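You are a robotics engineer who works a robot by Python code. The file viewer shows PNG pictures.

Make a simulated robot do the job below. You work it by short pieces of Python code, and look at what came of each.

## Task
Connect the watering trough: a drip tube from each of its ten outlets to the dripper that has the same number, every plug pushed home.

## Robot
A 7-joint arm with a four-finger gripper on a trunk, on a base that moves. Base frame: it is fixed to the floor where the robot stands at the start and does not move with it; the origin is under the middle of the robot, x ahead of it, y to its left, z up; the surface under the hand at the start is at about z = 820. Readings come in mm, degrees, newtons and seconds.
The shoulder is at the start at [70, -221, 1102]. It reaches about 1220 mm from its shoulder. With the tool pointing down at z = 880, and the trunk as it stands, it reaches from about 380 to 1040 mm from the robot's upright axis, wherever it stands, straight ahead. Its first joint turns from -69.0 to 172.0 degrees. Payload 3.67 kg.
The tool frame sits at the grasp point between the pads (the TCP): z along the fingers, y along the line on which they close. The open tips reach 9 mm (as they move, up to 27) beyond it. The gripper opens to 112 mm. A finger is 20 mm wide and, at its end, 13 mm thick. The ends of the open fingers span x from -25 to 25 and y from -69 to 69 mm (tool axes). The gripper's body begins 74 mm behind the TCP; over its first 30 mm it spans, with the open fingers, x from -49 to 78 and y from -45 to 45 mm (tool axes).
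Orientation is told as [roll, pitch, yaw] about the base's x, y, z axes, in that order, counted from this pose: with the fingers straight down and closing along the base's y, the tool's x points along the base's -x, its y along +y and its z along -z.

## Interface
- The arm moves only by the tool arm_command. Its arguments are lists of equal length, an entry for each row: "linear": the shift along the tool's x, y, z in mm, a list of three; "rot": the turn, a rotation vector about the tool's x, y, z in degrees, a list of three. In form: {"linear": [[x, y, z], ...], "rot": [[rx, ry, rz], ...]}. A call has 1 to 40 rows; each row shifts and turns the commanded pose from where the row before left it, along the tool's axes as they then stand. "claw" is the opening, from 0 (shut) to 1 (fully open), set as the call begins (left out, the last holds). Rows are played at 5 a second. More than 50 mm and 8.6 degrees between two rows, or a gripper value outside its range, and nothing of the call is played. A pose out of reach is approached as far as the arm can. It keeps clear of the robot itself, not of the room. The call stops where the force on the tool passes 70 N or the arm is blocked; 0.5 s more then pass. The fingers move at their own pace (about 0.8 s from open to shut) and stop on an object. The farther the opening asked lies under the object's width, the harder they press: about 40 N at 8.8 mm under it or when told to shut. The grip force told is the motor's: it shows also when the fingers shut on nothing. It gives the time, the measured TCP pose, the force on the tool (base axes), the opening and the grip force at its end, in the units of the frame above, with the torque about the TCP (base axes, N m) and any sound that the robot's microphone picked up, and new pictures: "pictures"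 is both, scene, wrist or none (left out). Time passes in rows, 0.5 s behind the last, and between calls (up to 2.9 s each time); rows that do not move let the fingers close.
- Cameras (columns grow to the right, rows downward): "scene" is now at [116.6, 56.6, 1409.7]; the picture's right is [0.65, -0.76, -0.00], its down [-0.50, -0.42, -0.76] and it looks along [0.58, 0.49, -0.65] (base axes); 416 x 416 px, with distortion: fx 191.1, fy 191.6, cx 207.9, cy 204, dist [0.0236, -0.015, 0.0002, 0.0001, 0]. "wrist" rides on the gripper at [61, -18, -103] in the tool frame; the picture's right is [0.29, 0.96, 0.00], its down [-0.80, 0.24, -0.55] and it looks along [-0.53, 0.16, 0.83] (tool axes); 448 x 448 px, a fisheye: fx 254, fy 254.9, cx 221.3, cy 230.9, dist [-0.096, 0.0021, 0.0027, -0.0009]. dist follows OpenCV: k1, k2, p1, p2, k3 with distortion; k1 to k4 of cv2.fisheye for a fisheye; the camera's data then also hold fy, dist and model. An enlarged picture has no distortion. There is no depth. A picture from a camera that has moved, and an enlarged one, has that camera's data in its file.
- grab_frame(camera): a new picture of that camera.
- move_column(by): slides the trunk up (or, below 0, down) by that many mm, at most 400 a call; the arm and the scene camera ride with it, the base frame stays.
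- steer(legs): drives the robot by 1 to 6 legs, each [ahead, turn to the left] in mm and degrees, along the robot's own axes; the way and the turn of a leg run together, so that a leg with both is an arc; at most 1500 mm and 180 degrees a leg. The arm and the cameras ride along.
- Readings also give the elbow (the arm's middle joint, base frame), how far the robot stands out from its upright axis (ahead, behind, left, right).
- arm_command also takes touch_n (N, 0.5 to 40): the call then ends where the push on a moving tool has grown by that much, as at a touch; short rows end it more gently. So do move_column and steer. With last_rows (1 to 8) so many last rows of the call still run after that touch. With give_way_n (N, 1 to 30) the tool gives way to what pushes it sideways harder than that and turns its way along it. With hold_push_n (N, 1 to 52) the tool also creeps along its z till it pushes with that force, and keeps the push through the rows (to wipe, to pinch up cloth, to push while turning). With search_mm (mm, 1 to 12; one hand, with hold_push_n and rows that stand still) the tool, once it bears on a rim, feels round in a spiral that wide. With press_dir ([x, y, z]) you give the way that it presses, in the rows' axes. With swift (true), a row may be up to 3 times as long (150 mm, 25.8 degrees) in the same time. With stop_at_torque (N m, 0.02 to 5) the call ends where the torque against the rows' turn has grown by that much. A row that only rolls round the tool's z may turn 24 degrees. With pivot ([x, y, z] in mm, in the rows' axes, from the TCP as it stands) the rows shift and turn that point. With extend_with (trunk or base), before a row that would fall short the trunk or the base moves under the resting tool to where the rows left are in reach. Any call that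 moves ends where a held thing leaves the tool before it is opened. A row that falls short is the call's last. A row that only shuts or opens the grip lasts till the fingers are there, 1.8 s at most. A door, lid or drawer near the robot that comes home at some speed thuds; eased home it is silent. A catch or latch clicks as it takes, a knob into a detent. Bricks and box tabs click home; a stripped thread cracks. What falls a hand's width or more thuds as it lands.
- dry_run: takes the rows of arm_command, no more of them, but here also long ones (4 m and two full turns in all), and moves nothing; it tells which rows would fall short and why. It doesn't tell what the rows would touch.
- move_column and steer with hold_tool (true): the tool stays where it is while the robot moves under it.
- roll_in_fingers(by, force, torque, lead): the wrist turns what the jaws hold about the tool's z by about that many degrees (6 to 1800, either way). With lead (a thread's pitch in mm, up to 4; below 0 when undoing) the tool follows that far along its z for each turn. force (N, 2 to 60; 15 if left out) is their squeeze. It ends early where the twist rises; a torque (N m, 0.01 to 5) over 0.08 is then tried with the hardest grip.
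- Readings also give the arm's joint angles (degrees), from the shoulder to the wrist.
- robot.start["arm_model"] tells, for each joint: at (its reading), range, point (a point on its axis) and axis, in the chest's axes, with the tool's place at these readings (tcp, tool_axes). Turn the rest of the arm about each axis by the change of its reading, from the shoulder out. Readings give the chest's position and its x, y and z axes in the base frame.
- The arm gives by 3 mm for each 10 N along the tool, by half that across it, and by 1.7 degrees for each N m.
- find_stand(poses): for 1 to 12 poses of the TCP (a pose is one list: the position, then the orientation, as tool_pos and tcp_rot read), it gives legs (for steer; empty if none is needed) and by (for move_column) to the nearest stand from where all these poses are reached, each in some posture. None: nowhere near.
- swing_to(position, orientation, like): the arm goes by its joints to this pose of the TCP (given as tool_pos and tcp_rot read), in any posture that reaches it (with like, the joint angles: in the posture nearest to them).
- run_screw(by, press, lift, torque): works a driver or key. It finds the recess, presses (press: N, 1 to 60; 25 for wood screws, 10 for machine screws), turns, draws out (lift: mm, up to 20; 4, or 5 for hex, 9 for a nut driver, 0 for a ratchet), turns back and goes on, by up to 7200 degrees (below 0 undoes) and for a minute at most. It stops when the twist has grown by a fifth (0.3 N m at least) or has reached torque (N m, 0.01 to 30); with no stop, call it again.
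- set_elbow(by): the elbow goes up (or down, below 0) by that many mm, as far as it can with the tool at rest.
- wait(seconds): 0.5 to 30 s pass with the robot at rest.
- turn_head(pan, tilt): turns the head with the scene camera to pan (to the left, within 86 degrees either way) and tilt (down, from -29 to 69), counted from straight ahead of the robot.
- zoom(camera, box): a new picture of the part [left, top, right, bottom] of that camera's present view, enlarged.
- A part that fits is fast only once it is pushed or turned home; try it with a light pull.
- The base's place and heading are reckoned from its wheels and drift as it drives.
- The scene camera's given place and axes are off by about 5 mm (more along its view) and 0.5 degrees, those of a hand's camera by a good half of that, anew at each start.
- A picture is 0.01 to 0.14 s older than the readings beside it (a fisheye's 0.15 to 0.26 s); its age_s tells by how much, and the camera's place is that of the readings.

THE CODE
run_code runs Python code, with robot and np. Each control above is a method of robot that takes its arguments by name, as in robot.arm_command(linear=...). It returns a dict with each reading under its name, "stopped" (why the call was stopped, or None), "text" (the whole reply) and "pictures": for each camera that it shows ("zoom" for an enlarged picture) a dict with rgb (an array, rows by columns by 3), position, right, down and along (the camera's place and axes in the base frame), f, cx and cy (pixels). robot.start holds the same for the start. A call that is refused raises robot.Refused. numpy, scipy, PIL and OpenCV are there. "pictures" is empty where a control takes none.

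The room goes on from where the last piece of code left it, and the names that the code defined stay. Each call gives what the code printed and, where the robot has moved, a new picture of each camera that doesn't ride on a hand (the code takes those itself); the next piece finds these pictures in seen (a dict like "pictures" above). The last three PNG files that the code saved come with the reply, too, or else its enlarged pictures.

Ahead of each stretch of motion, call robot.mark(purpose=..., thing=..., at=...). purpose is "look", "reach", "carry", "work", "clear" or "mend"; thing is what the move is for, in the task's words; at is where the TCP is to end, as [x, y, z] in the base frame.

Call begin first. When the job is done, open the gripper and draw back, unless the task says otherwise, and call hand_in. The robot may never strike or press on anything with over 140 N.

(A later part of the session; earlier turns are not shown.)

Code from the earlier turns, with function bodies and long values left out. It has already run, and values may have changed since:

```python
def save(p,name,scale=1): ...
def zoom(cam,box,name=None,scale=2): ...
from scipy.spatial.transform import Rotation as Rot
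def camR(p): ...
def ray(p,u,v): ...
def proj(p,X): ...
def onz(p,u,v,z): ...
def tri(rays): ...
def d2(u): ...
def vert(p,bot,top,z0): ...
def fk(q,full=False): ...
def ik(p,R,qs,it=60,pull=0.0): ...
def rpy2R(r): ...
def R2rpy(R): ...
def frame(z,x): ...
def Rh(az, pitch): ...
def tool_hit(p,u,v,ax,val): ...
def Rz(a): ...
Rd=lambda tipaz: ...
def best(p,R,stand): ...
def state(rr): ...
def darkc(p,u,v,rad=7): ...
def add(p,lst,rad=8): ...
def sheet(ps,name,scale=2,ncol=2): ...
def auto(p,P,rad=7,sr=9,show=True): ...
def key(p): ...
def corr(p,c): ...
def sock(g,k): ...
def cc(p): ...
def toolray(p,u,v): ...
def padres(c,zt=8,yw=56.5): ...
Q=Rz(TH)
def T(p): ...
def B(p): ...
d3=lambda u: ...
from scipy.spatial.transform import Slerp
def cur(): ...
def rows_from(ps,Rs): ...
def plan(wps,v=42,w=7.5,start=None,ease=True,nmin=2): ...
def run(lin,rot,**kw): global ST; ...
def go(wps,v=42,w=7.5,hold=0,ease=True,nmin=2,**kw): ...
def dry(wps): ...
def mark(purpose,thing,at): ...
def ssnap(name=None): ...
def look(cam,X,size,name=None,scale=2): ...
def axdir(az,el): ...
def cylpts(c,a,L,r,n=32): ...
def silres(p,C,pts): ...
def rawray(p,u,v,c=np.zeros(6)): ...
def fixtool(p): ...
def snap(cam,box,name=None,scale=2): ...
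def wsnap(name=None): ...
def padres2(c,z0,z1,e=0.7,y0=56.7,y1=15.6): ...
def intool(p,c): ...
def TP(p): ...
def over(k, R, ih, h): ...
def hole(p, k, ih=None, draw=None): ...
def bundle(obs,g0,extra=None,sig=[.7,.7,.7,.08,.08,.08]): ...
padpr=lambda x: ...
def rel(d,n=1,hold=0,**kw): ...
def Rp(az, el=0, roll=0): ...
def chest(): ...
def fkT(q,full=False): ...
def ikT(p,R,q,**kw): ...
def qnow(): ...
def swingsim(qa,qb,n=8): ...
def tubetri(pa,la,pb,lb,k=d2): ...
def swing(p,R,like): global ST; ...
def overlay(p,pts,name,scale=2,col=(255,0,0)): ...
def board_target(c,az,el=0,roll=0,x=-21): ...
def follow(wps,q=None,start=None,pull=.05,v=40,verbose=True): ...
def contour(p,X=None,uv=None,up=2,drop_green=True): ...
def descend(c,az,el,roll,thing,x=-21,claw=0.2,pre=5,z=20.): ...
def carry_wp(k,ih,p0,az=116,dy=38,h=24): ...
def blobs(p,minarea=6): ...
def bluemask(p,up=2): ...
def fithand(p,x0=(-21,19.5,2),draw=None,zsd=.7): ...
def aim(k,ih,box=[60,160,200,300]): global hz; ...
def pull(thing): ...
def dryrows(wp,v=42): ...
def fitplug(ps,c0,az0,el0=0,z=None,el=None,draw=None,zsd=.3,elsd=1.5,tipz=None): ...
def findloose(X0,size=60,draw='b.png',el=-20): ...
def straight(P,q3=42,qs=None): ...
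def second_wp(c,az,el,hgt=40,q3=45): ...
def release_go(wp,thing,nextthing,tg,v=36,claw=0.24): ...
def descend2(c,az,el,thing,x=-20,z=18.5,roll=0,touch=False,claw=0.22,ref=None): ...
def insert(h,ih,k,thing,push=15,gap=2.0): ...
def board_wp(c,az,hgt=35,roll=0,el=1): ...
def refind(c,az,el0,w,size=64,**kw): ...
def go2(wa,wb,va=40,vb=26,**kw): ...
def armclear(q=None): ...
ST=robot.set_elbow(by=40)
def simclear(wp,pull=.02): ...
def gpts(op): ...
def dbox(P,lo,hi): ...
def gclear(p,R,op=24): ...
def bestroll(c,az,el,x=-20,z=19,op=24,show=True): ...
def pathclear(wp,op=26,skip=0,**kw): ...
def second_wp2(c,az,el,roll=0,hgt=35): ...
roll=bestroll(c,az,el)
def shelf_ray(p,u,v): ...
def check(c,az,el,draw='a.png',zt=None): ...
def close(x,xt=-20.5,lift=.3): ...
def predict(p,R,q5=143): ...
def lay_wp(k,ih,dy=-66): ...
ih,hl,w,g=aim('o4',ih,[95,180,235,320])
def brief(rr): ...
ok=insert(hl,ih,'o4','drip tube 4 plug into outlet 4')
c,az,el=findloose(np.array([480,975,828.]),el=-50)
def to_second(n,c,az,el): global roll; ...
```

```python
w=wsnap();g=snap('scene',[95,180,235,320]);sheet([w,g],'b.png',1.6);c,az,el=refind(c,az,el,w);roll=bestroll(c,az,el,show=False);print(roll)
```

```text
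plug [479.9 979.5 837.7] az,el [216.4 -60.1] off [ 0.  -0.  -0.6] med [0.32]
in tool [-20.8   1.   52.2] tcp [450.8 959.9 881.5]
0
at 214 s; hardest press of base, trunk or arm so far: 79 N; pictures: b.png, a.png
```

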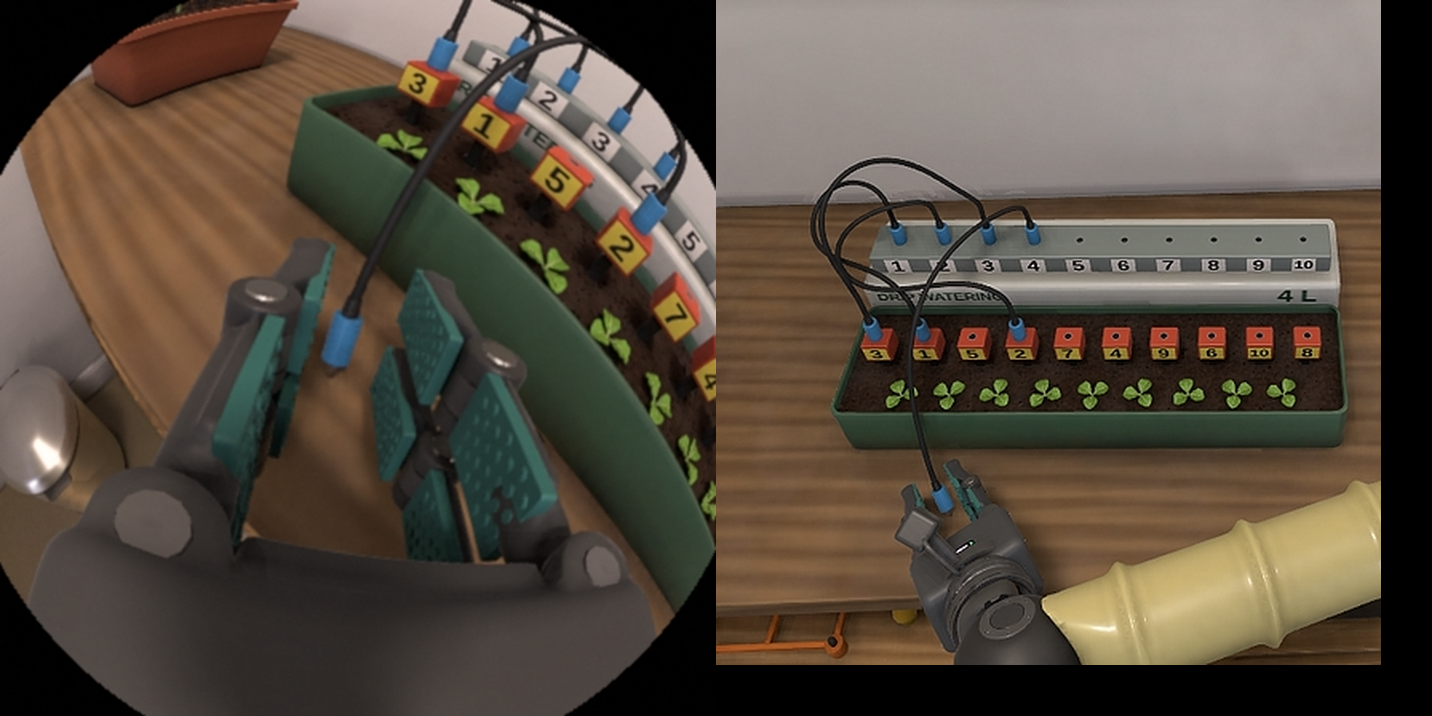

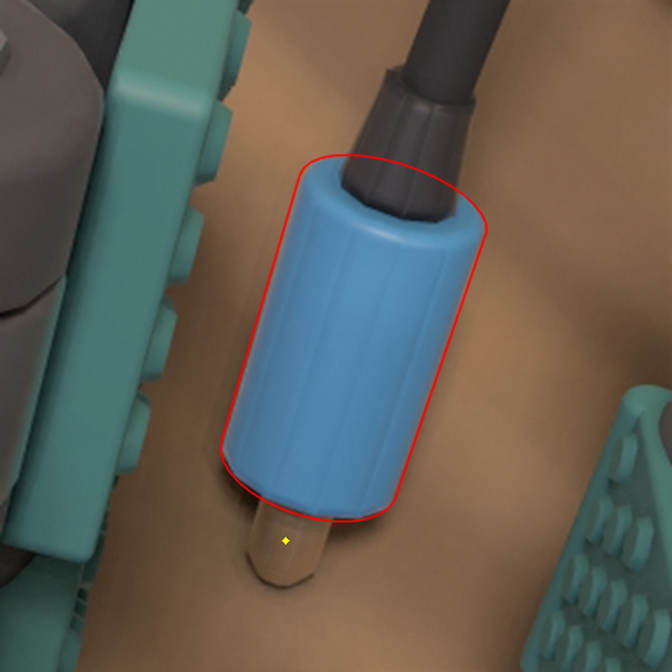

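```python
descend2(c,az,el+2.5,'drip tube 4, dripper plug',roll=roll,ref=TP(w),x=-19.5,z=18)
```

```text
t=214.9 pos=[477.1 976.  864.9] F=[-0.8 -0.3 -0.1] w=24.8 q=[44, 21, 86, 115, -13, 74, 79] stop=
at 215 s; hardest press of base, trunk or arm so far: 79 N; pictures: scene
```

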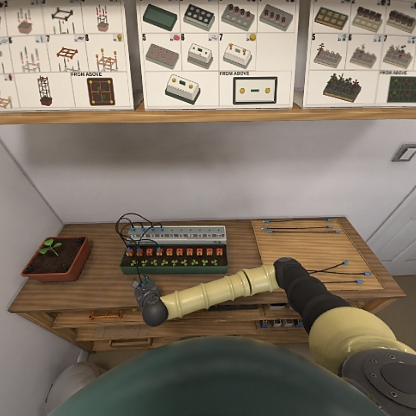

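```python
x=check(c,az,el)
```

```text
plug [483.7 981.3 839.5] az,el [215.5 -57.9] off [ 0.   0.  -0.3] med [0.2]
in tool [-17.4  -0.3  20.6] pitch 0.3 yaw -0.3 tcp [477.5 976.2 865.3]
at 215 s; hardest press of base, trunk or arm so far: 79 N; pictures: a.png
```

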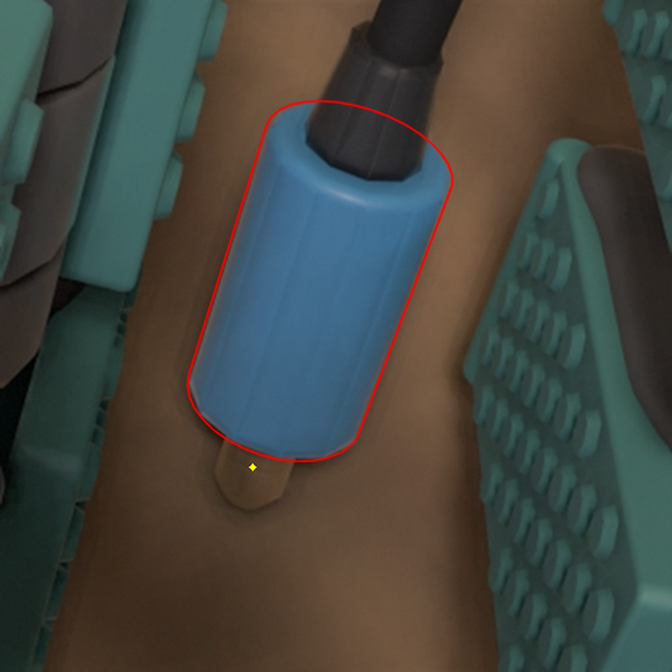

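```python
print(x, cur())
```

```text
[-17.4  -0.3  20.6   0.3] (array([477.1, 976. , 864.9]), array([[ 0.4,  0.6,  0.7],
       [ 0.3, -0.8,  0.5],
       [ 0.8, -0. , -0.5]]))
at 215 s; hardest press of base, trunk or arm so far: 79 N; pictures: none, as the robot has not moved
```

```python
close(x,xt=-19.5,lift=-1.5)
ih=np.array([-19.5,19.3,-1.])
p0,R0=cur();R=Rh(17,ih[2]);hv=over('d6',R,ih,24)
wp=[(p0+[-5,-5,45],Rh(35,24)),((512,905,995),Rh(25,10)),(hv+[-15,10,22],Rh(18,2)),(hv,R)]
dryrows(wp);pathclear(wp,op=13);simclear(wp)
g=snap('scene',[95,170,245,320],'c.png')
```

```text
t=215.5 pos=[478.5 977.  866.4] F=[ 1.1 -0.6 -0.2] w=24.8 q=[45, 21, 86, 115, -13, 74, 79] stop=
t=216.3 pos=[478.7 976.8 866.4] F=[-0.2  0.5 -0.6] w=12.7 q=[45, 21, 86, 115, -13, 74, 79] stop=
    ['mean force: [0.27, -0.1, -0.16]']
28 every row is in reach
path clearance bench,trough,drippers [10.4 24.   6.4] [10  0 71] 72
[ 11. -16. 134.  95. -39. 115. 164.] 7 elbow [154.3 670.2 890.1] wrist [ 391.1 1056.  1053.9] forearm axis to manifold 307.0 drippers 233.0 bench 60.0
[ 13. -11. 126.  96. -42. 113. 149.] 0 elbow [175.9 632.9 880.9] wrist [ 349.  1056.7 1029.9] forearm axis to manifold 340.0 drippers 259.0 bench 51.0
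[ 15.  -6. 118.  98. -44. 108. 135.] 0 elbow [201.  589.8 875.1] wrist [ 312.2 1039.5 1006.2] forearm axis to manifold 371.0 drippers 285.0 bench 45.0
[ 18.   0. 112. 102. -44. 102. 121.] 0 elbow [231.  541.9 875.3] wrist [ 286.  1007.   987.1] forearm axis to manifold 394.0 drippers 306.0 bench 45.0
[ 21.   7. 106. 107. -42.  94. 108.] 0 elbow [269.  491.2 885.1] wrist [274.  963.8 976.6] forearm axis to manifold 405.0 drippers 314.0 bench 55.0
[ 26.  13. 101. 112. -37.  86.  94.] 0 elbow [316.8 441.4 908.8] wrist [277.8 916.3 977.6] forearm axis to manifold 374.0 drippers 283.0 bench 79.0
[ 34.  20.  95. 117. -28.  77.  80.] 0 elbow [374.  398.  950.4] wrist [296.8 871.4 992. ] forearm axis to manifold 335.0 drippers 248.0 bench 120.0
[ 37.  24.  95. 122. -33.  79.  77.] 0 elbow [398.7 365.2 977.5] wrist [ 305.2  835.  1025.9] forearm axis to manifold 326.0 drippers 245.0 bench 147.0
[ 37.  33.  97. 124. -45.  79.  84.] 0 elbow [ 392.5  287.5 1003.3] wrist [ 346.   766.5 1015.6] forearm axis to manifold 322.0 drippers 240.0 bench 173.0
[ 36.  35.  97. 120. -52.  78.  90.] 0 elbow [ 385.5  272.1 1005.5] wrist [370.1 752.3 975.4] forearm axis to manifold 306.0 drippers 219.0 bench 145.0
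at 216 s; hardest press of base, trunk or arm so far: 79 N; pictures: scene, c.png
```

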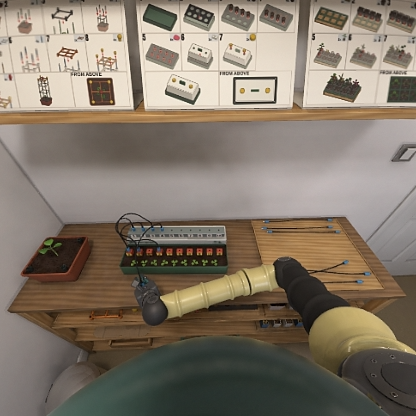

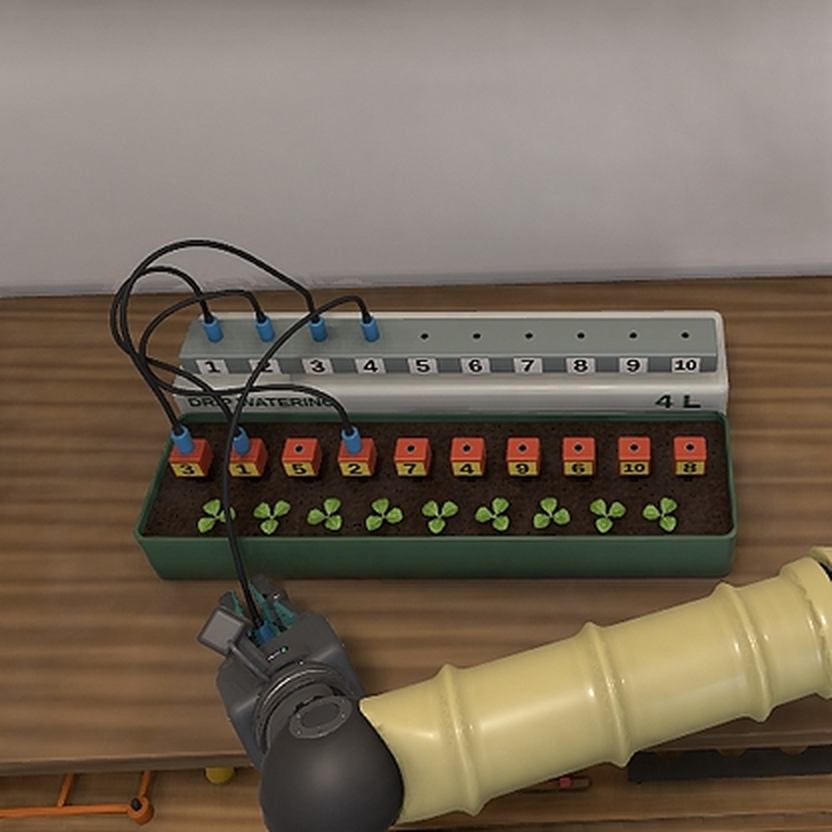

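```python
mark('carry','drip tube 4 to dripper 4',hv);go(wp,v=32);armclear()
```

```text
t=222.8 pos=[ 386.9 1167.   935.2] F=[ 0.1 -0.   0.8] w=12.7 q=[100, -14, 48, 84, -15, -34, 60] stop=
    ['heard: pop']
elbow [ 522.9  729.7 1425.4] wrist [ 501.7 1093.1 1110.3] forearm axis to manifold 241.0 drippers 204.0 bench 280.0
at 223 s; hardest press of base, trunk or arm so far: 79 N; pictures: scene
```

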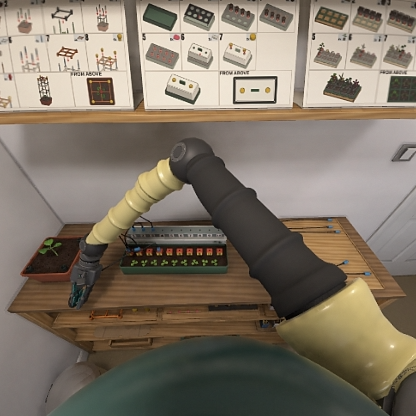

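```python
ih,hl,w,g=aim('d6',ih,[95,180,235,320])
```

```text
in hand x,z,pitch,y [-22.3  19.3  -0.9   0.1] med 0.44 59
hole d6 off [-6.0, -6.0] r 3.0 n 0 score 0 in tool [-171.7 -299.3 -213.8]
at 227 s; hardest press of base, trunk or arm so far: 79 N; pictures: a.png, c.png
```

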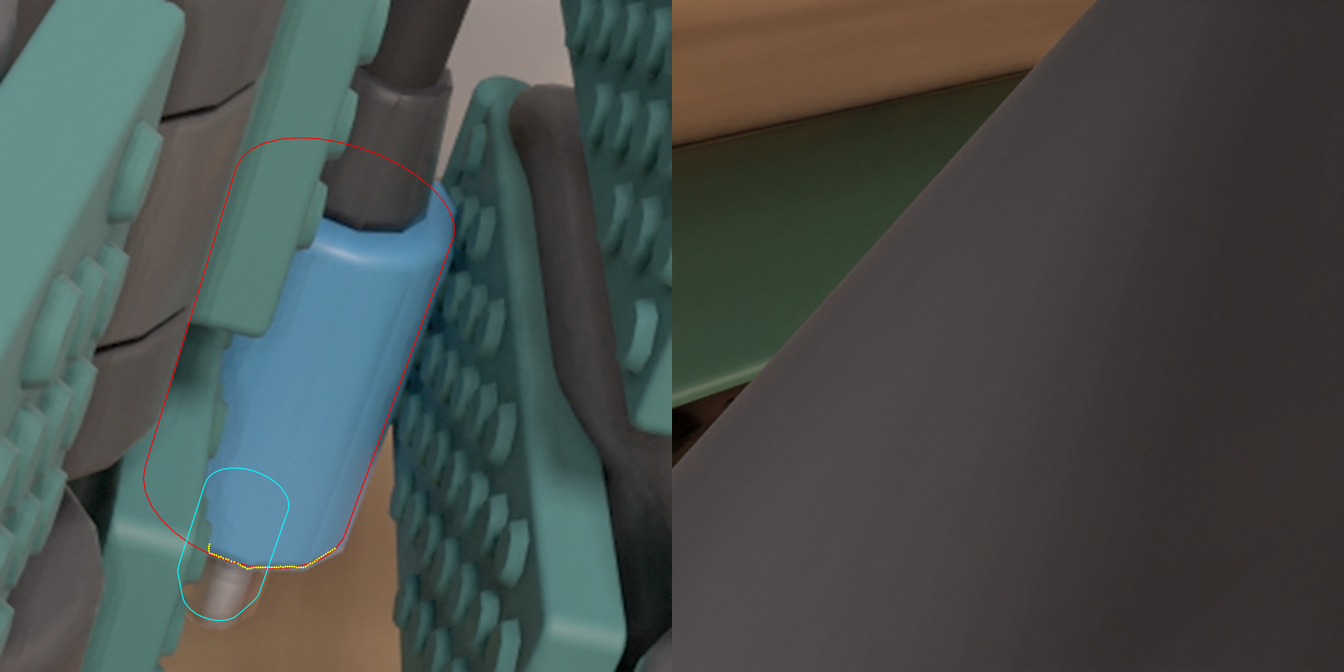

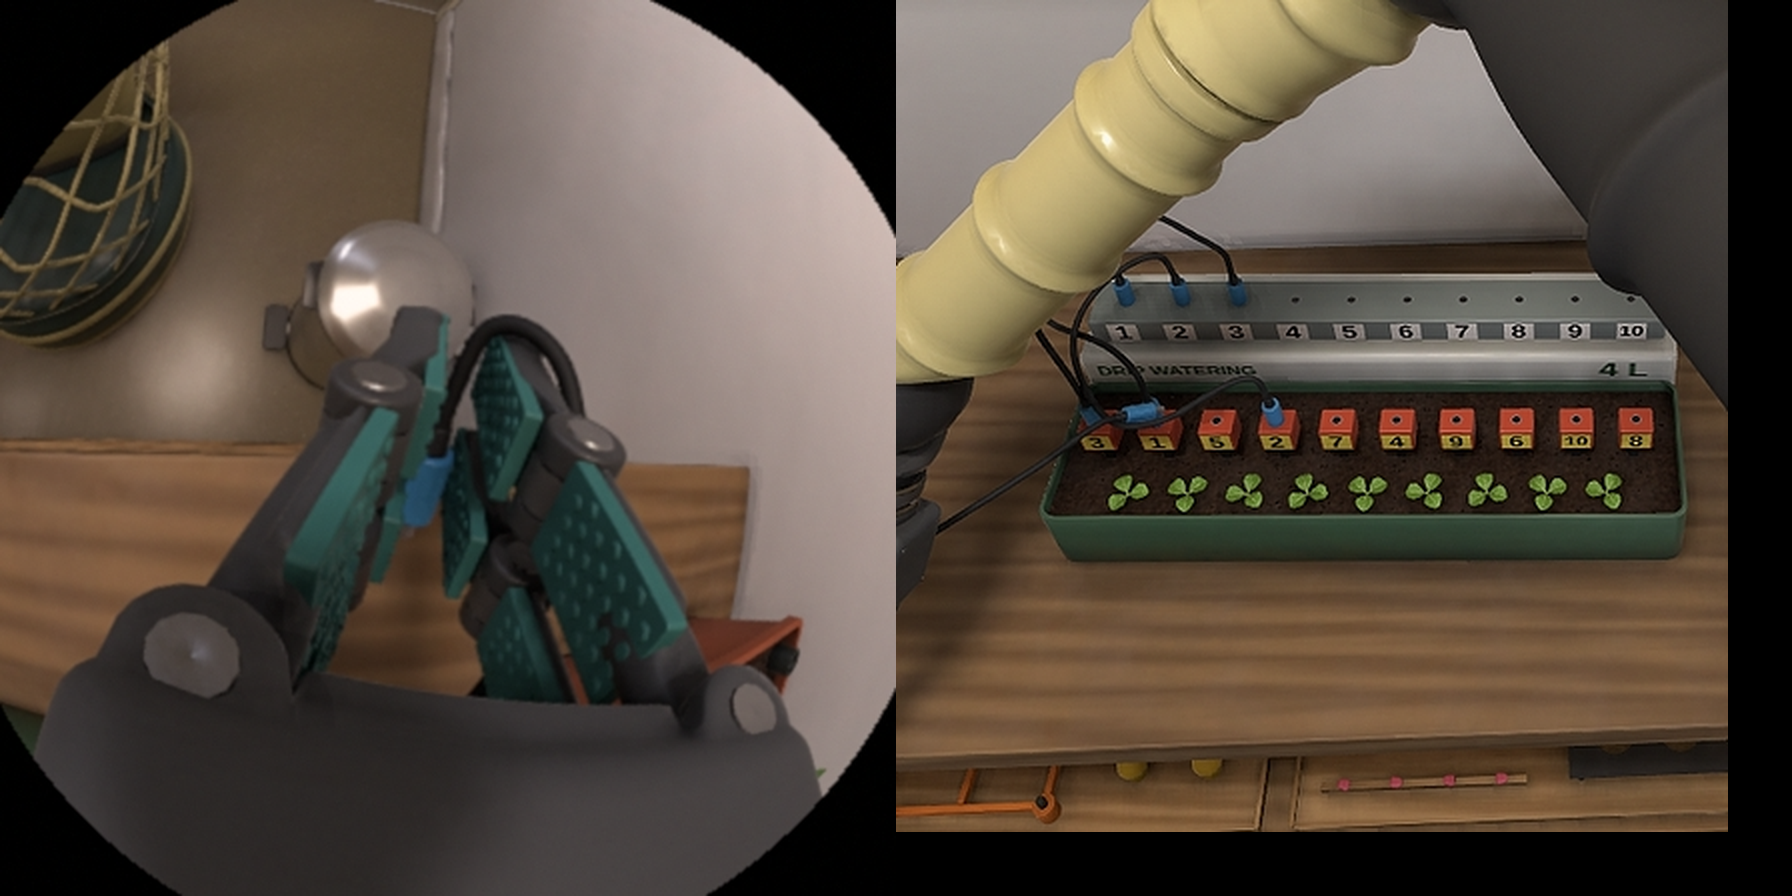

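```python
print(R0)
R0=np.diag([-1.,1,-1]);print(cur());print(fkT(qnow()))
print(ST['text'])
g=snap('scene',[115,205,185,275],'a.png');g2=snap('scene',[50,200,170,320],'b.png')
```

```text
[[ 0.4  0.6  0.7]
 [ 0.3 -0.8  0.5]
 [ 0.8 -0.  -0.5]]
(array([ 386.9, 1167. ,  935.2]), array([[-0.8,  0.2, -0.5],
       [-0. ,  0.9,  0.3],
       [ 0.5,  0.3, -0.8]]))
(array([ 386.2, 1165.4,  935.7]), array([[-0.8,  0.2, -0.5],
       [-0. ,  0.9,  0.3],
       [ 0.5,  0.3, -0.8]]))
t: 222.8
tool_pos: [124.0, 1223.2, 935.2]
tcp_rot: [19.5, 33.2, 13.4]
ft_force: [0.1, 0.0, 0.8]
ft_torque: [0.0, 0.0, -0.01]
grip_width: 12.7
gripper_force: 39.9
joint angles: [99.6, -14.2, 47.5, 83.7, -15.0, -34.0, 59.5]
elbow: [352.6, 826.5, 1426.0]
joints allow a turn about the tool's z of: [130.0, -260.0]
trunk travel left (down, up): [-814.0, 26.0]
robot x, y, heading: [-188.3, 654.4, 24.6]
stands out: [685.0, 280.0, 418.0, 303.0]
chest position: [-190.1, 654.1, 1366.5]
chest axes: [[0.9104, 0.4137, 0.0002], [-0.4137, 0.9104, 0.0], [-0.0001, 0.0, 1.0]]
head pan, tilt: [-12.1, 42.0]
heard: pop
hardest press of base, trunk or arm so far: 79 N
stops so far: 1
at 230 s; hardest press of base, trunk or arm so far: 79 N; pictures: a.png, b.png
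```

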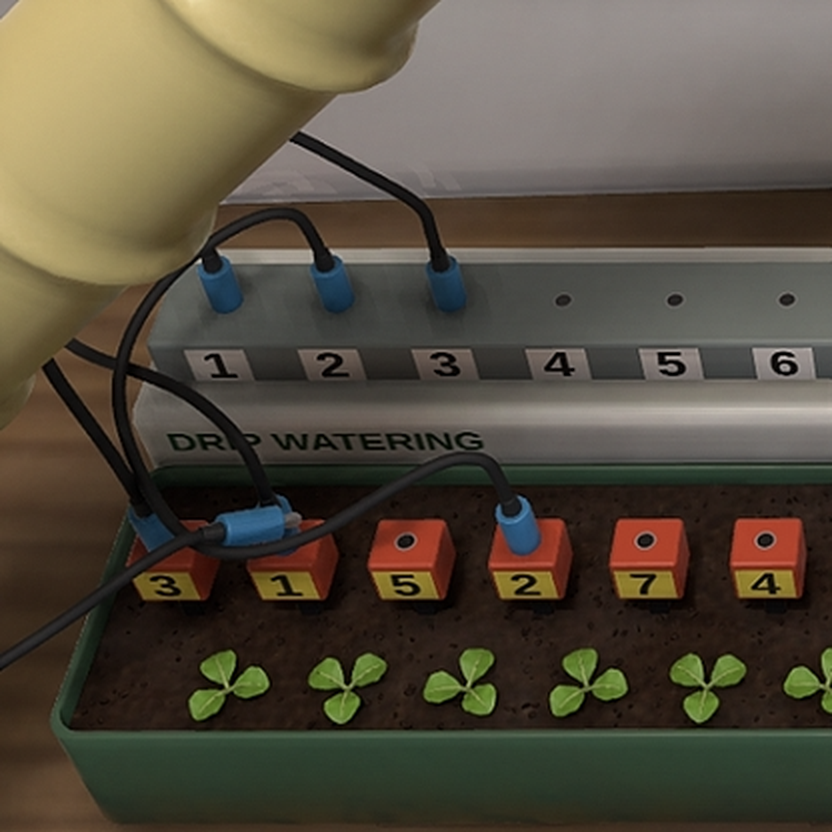

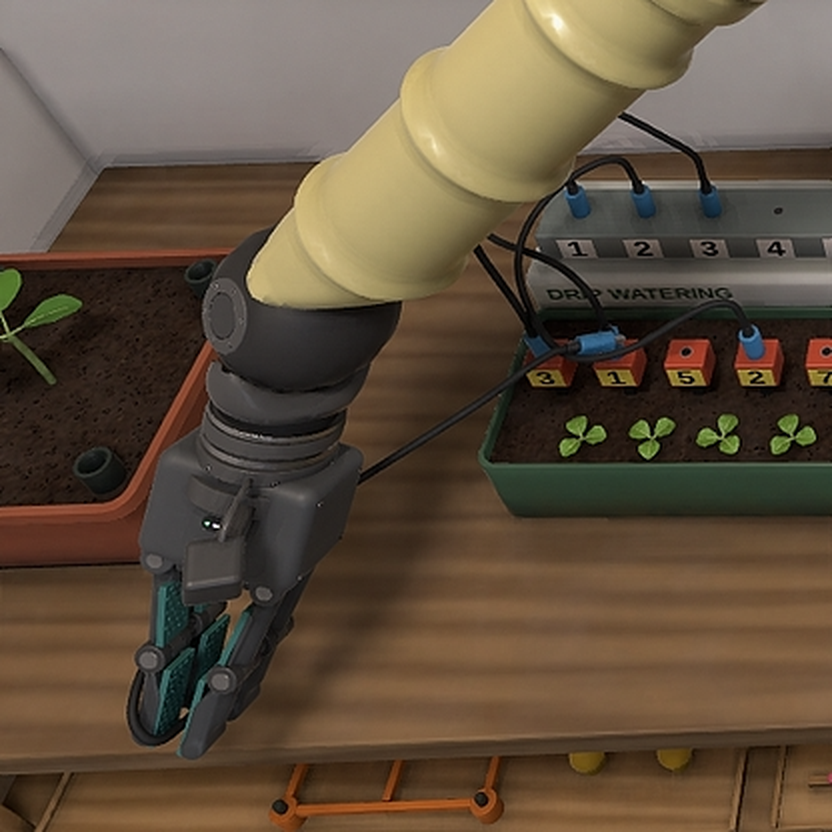

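```python
_cur=cur
def cur():
    assert np.allclose(R0,np.diag([-1.,1,-1])) and abs(np.degrees(np.arctan2(Q[1,0],Q[0,0]))-12.55)<.2,'globals overwritten'
    return _cur()
_go=go
def go(wps,**kw):
    p_,R_=cur();pf,Rf=fkT(qnow());assert np.linalg.norm(p_-pf)<12 and np.abs(R_-Rf).max()<.06,'pose mismatch'
    return _go(wps,**kw)
print(cur())
g=look('scene',np.array([575,1005,990.]),40,'a.png');print(blobs(g,60))
for z in (950,980,1000,1020): print(z,T(onz(cc(g),*max(blobs(g,60),key=lambda b:b[1])[0],z)))
print(T(g['position']))
pa,Ra=cur()
wp=[((385,1155,1060),Slerp([0,1],Rot.from_matrix([Ra,Rh(122,42)]))(.45).as_matrix()),((395,1075,1205),Rh(122,42)),((440,930,1215),Rh(116,28))]
dryrows(wp);simclear(wp,pull=0)
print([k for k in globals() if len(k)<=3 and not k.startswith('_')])
```

```text
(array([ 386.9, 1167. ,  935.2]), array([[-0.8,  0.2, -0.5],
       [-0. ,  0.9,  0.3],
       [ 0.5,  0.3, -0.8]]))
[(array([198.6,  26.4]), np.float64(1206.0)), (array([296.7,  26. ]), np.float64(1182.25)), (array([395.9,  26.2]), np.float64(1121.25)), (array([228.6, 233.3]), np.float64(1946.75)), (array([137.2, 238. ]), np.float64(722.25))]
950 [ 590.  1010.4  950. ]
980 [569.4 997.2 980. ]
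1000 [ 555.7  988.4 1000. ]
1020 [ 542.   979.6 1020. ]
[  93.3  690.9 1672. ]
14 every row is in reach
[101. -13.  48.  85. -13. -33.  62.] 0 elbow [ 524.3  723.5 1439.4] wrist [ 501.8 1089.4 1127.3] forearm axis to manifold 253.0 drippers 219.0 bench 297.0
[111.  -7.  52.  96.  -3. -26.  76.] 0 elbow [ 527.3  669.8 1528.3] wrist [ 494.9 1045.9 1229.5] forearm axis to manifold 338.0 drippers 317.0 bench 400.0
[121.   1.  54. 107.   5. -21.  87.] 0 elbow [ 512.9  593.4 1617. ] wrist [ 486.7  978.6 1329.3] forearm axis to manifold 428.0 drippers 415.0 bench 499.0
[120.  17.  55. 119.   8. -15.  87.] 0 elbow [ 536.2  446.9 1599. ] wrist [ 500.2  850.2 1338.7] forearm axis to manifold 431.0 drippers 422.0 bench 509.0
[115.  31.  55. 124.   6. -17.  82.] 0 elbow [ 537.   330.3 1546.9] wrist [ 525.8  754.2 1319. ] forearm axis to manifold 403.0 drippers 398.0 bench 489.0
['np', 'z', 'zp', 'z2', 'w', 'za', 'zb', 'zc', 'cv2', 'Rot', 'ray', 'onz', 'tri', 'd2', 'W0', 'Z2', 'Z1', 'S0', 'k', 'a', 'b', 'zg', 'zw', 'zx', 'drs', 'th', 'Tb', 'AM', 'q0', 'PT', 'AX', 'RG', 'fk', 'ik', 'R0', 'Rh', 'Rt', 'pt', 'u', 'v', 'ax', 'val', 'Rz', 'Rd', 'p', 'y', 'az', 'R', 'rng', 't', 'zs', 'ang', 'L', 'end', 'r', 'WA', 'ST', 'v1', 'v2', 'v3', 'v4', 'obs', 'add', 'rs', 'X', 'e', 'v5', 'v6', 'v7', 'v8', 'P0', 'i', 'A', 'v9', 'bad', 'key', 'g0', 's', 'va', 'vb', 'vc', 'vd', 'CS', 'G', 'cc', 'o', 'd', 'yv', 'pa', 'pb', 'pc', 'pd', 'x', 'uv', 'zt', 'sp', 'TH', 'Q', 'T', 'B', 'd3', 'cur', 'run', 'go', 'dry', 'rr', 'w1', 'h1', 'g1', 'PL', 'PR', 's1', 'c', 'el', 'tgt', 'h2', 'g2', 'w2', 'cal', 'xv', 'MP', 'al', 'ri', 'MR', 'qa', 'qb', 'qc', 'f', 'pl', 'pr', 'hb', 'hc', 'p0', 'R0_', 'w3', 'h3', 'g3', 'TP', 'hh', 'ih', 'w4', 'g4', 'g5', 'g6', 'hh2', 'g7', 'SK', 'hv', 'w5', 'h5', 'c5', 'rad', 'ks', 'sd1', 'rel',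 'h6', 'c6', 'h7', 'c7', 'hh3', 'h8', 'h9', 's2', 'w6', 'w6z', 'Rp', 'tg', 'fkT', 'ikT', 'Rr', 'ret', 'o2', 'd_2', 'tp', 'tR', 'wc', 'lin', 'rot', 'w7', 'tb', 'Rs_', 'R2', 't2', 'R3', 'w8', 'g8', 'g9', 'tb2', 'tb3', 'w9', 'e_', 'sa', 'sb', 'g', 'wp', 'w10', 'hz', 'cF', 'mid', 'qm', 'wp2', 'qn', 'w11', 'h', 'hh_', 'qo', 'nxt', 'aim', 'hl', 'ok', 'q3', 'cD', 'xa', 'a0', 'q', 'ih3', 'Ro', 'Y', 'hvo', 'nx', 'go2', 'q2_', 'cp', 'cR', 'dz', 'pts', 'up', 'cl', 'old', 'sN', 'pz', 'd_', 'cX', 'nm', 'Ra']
at 231 s; hardest press of base, trunk or arm so far: 79 N; pictures: scene, a.png
```

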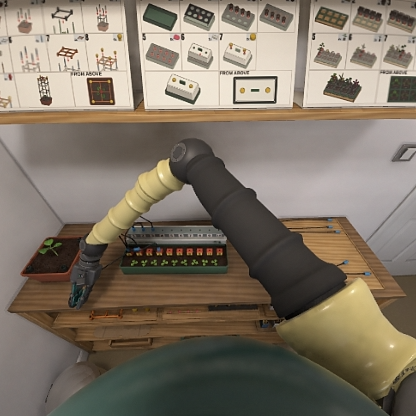

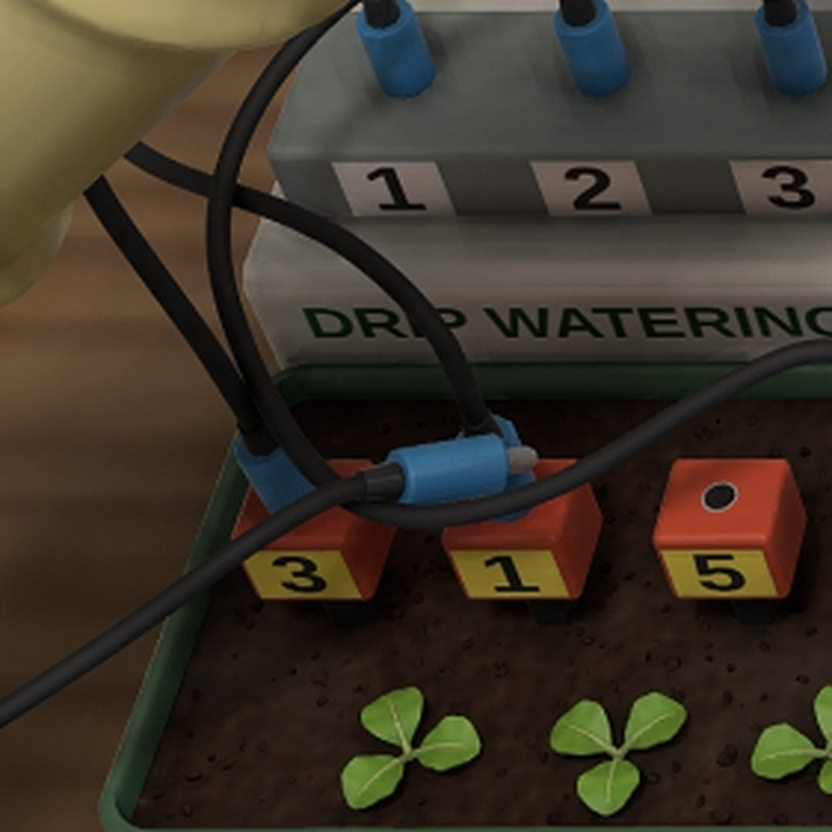

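```python
wp=[((348,1165,1055),Slerp([0,1],Rot.from_matrix([Ra,Rh(124,40)]))(.45).as_matrix()),((335,1110,1190),Rh(124,40)),((375,960,1205),Rh(120,28))]
dryrows(wp);simclear(wp,pull=0)
mark('mend','drip tube 4, lift clear of tube 2',wp[-1][0]);go(wp,v=24);armclear()
```

```text
13 every row is in reach
[101. -14.  48.  86. -13. -33.  62.] 0 elbow [ 523.4  725.1 1439.8] wrist [ 495.  1089.7 1126.6] forearm axis to manifold 257.0 drippers 221.0 bench 297.0
[111.  -9.  54.  99.  -2. -23.  78.] 0 elbow [ 521.5  682.1 1529.5] wrist [ 458.3 1053.8 1230.1] forearm axis to manifold 359.0 drippers 330.0 bench 400.0
[121.  -0.  57. 112.   9. -15.  90.] 0 elbow [ 511.   603.4 1615.5] wrist [ 433.2  981.9 1328.4] forearm axis to manifold 454.0 drippers 430.0 bench 498.0
[115.  19.  59. 124.   7. -11.  85.] 0 elbow [ 552.6  438.3 1561.2] wrist [ 457.5  842.6 1317.7] forearm axis to manifold 432.0 drippers 412.0 bench 488.0
[113.  26.  58. 127.   5. -13.  83.] 0 elbow [ 552.1  374.4 1537.6] wrist [ 472.8  790.6 1309. ] forearm axis to manifold 417.0 drippers 399.0 bench 479.0
t=235.0 pos=[ 376.   959.2 1204. ] F=[ 0.   0.  -0.2] w=12.7 q=[113, 26, 58, 127, 4, -13, 84] stop=
elbow [ 553.6  372.4 1535.1] wrist [ 474.1  789.8 1308.7] forearm axis to manifold 416.0 drippers 399.0 bench 479.0
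at 235 s; hardest press of base, trunk or arm so far: 79 N; pictures: scene
```

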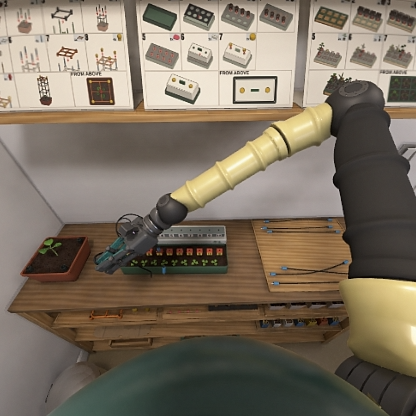

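```python
g=snap('scene',[70,150,240,320],'a.png');w=wsnap('b.png')
```

```text
at 237 s; hardest press of base, trunk or arm so far: 79 N; pictures: a.png, b.png
```

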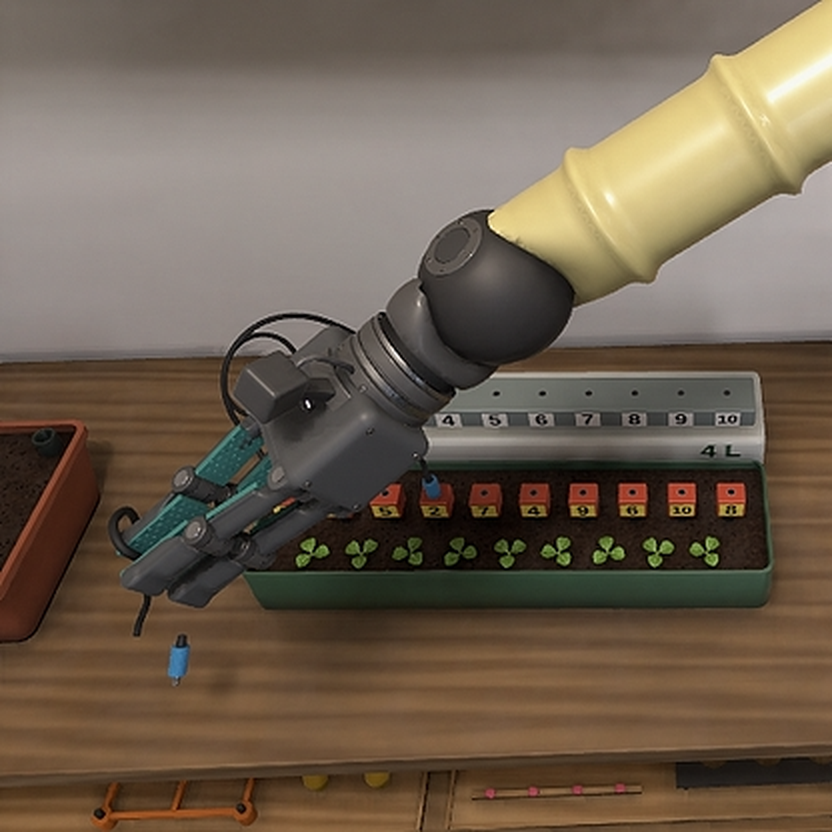

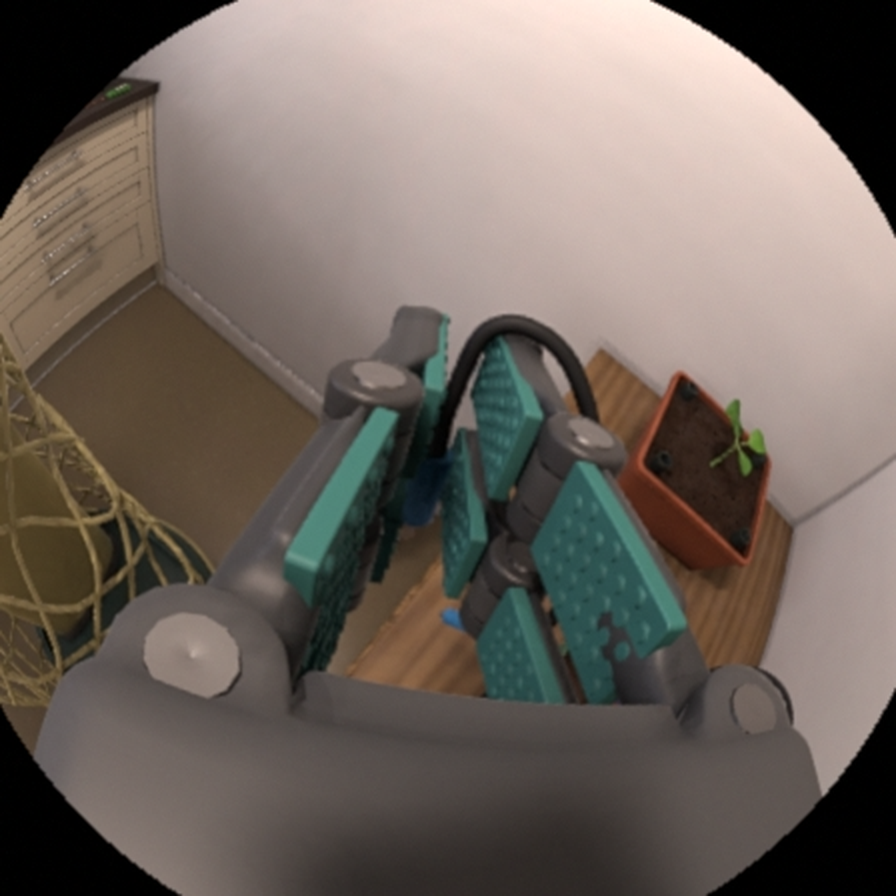

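```python
g=snap('scene',[80,235,160,315]);g2=snap('scene',[80,235,160,315]);sheet([g,g2],'a.png');w=snap('wrist',[170,130,330,330],'b.png')
```

```text
at 241 s; hardest press of base, trunk or arm so far: 79 N; pictures: a.png, b.png
```

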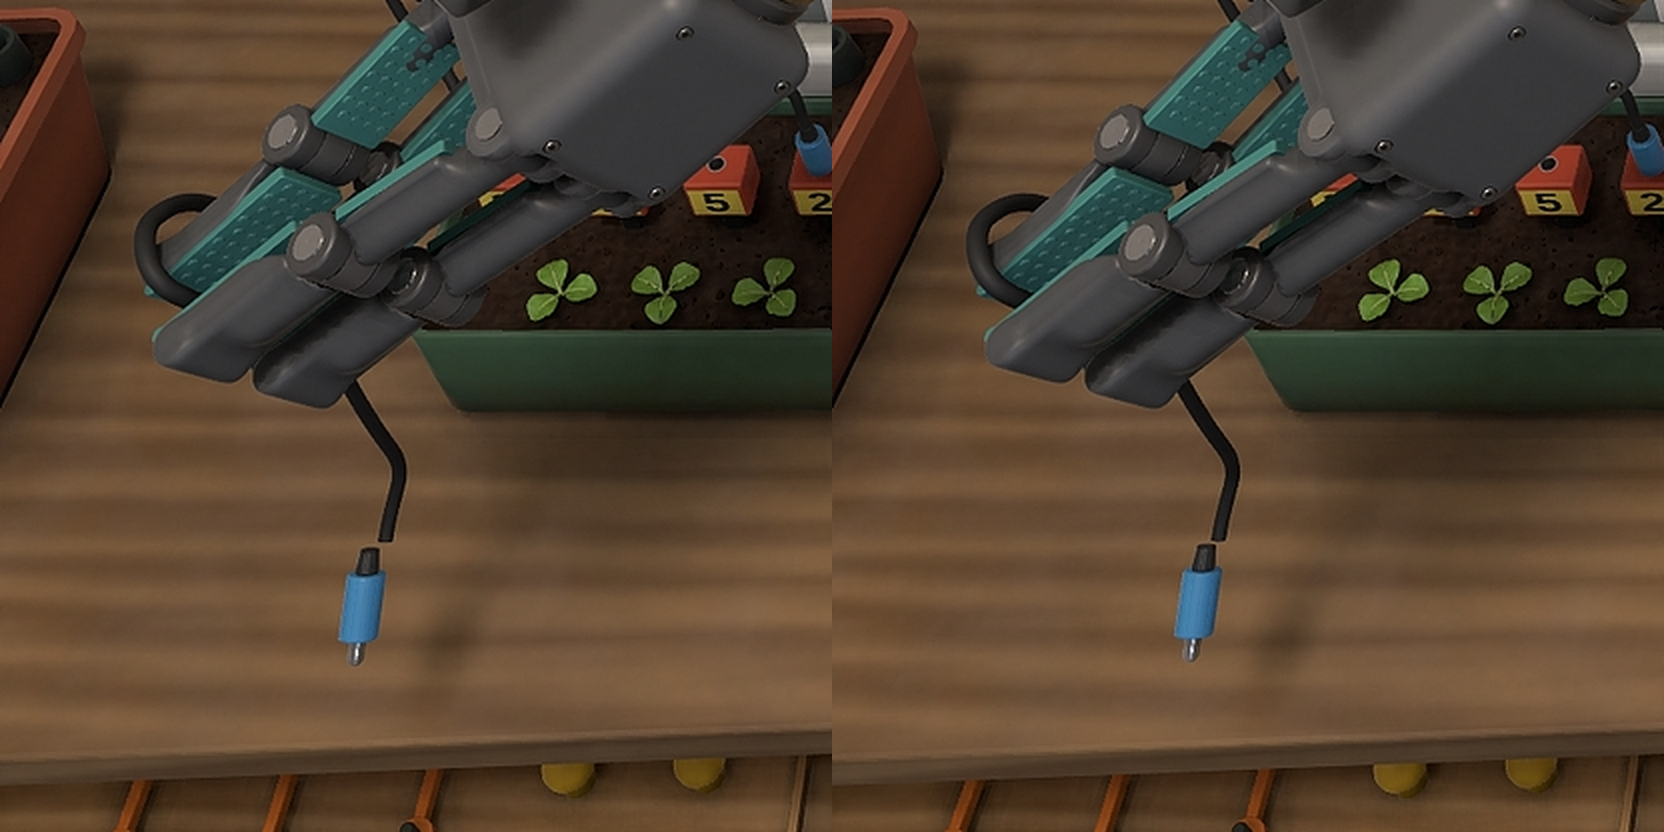

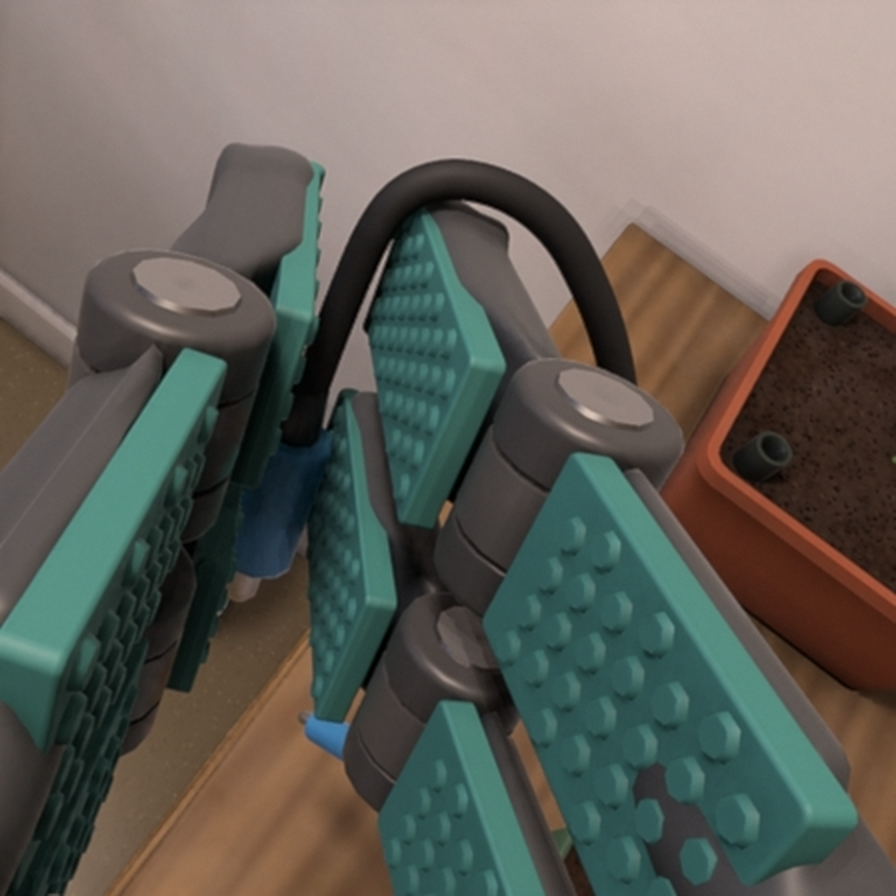

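```python
g=snap('scene',[95,270,135,310],'a.png');w=wsnap()
print([(u.round(1),a) for u,a in blobs(g,60)],[(u.round(1),a) for u,a in blobs(w,5)])
wp=[((400,880,1190),Rh(118,70))]
dryrows(wp);simclear(wp,pull=0)
```

```text
[(array([325.7, 138. ]), np.float64(2228.5))] [(array([212.7, 244.2]), np.float64(532.0)), (array([228.4, 315.9]), np.float64(83.5))]
8 every row is in reach
[117.  25.  56. 127.   4. -13.  86.] 0 elbow [ 543.4  382.2 1566.6] wrist [ 472.6  788.9 1318.9] forearm axis to manifold 426.0 drippers 409.0 bench 489.0
[138.  12.  42. 129.   5. -16.  95.] 0 elbow [ 445.2  471.4 1729.6] wrist [ 454.3  796.3 1374.5] forearm axis to manifold 483.0 drippers 467.0 bench 544.0
[149.   0.  36. 129.   5. -20. 101.] 0 elbow [ 353.5  556.9 1797.4] wrist [ 435.6  813.1 1398.1] forearm axis to manifold 513.0 drippers 495.0 bench 568.0
at 244 s; hardest press of base, trunk or arm so far: 79 N; pictures: scene, a.png
```

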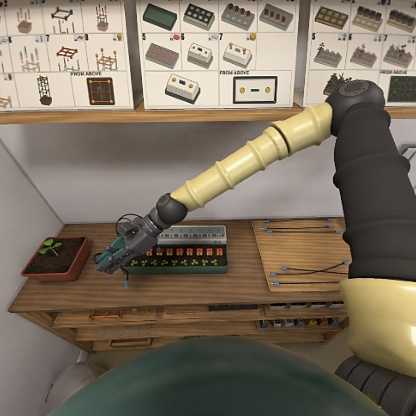

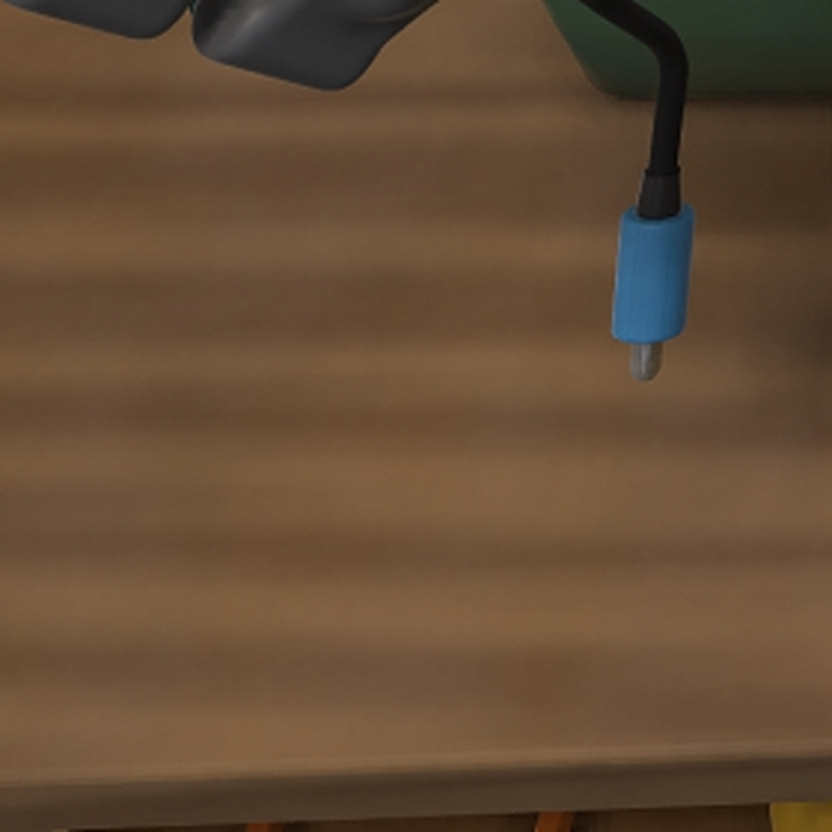

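```python
wp=[((405,880,1185),Rh(118,68))]
mark('mend','drip tube 4, let it slip off the finger',wp[-1][0]);go(wp,v=24,w=6);armclear()
```

```text
t=246.2 pos=[ 405.9  880.  1187.8] F=[0.9 0.4 0.3] w=12.7 q=[148, 2, 36, 129, 5, -19, 99] stop=
elbow [ 368.7  544.6 1789.1] wrist [ 444.8  805.3 1391.6] forearm axis to manifold 503.0 drippers 487.0 bench 562.0
at 246 s; hardest press of base, trunk or arm so far: 79 N; pictures: scene
```

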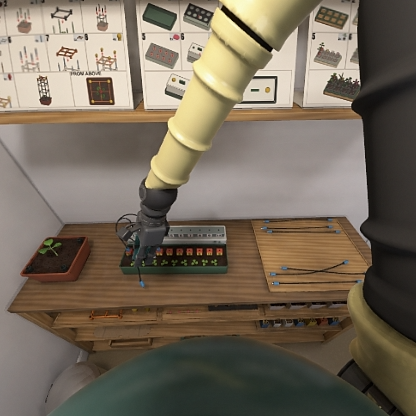

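```python
g=snap('scene',[70,150,240,320]);w=wsnap();sheet([g,w],'a.png')
```

```text
at 249 s; hardest press of base, trunk or arm so far: 79 N; pictures: a.png
```

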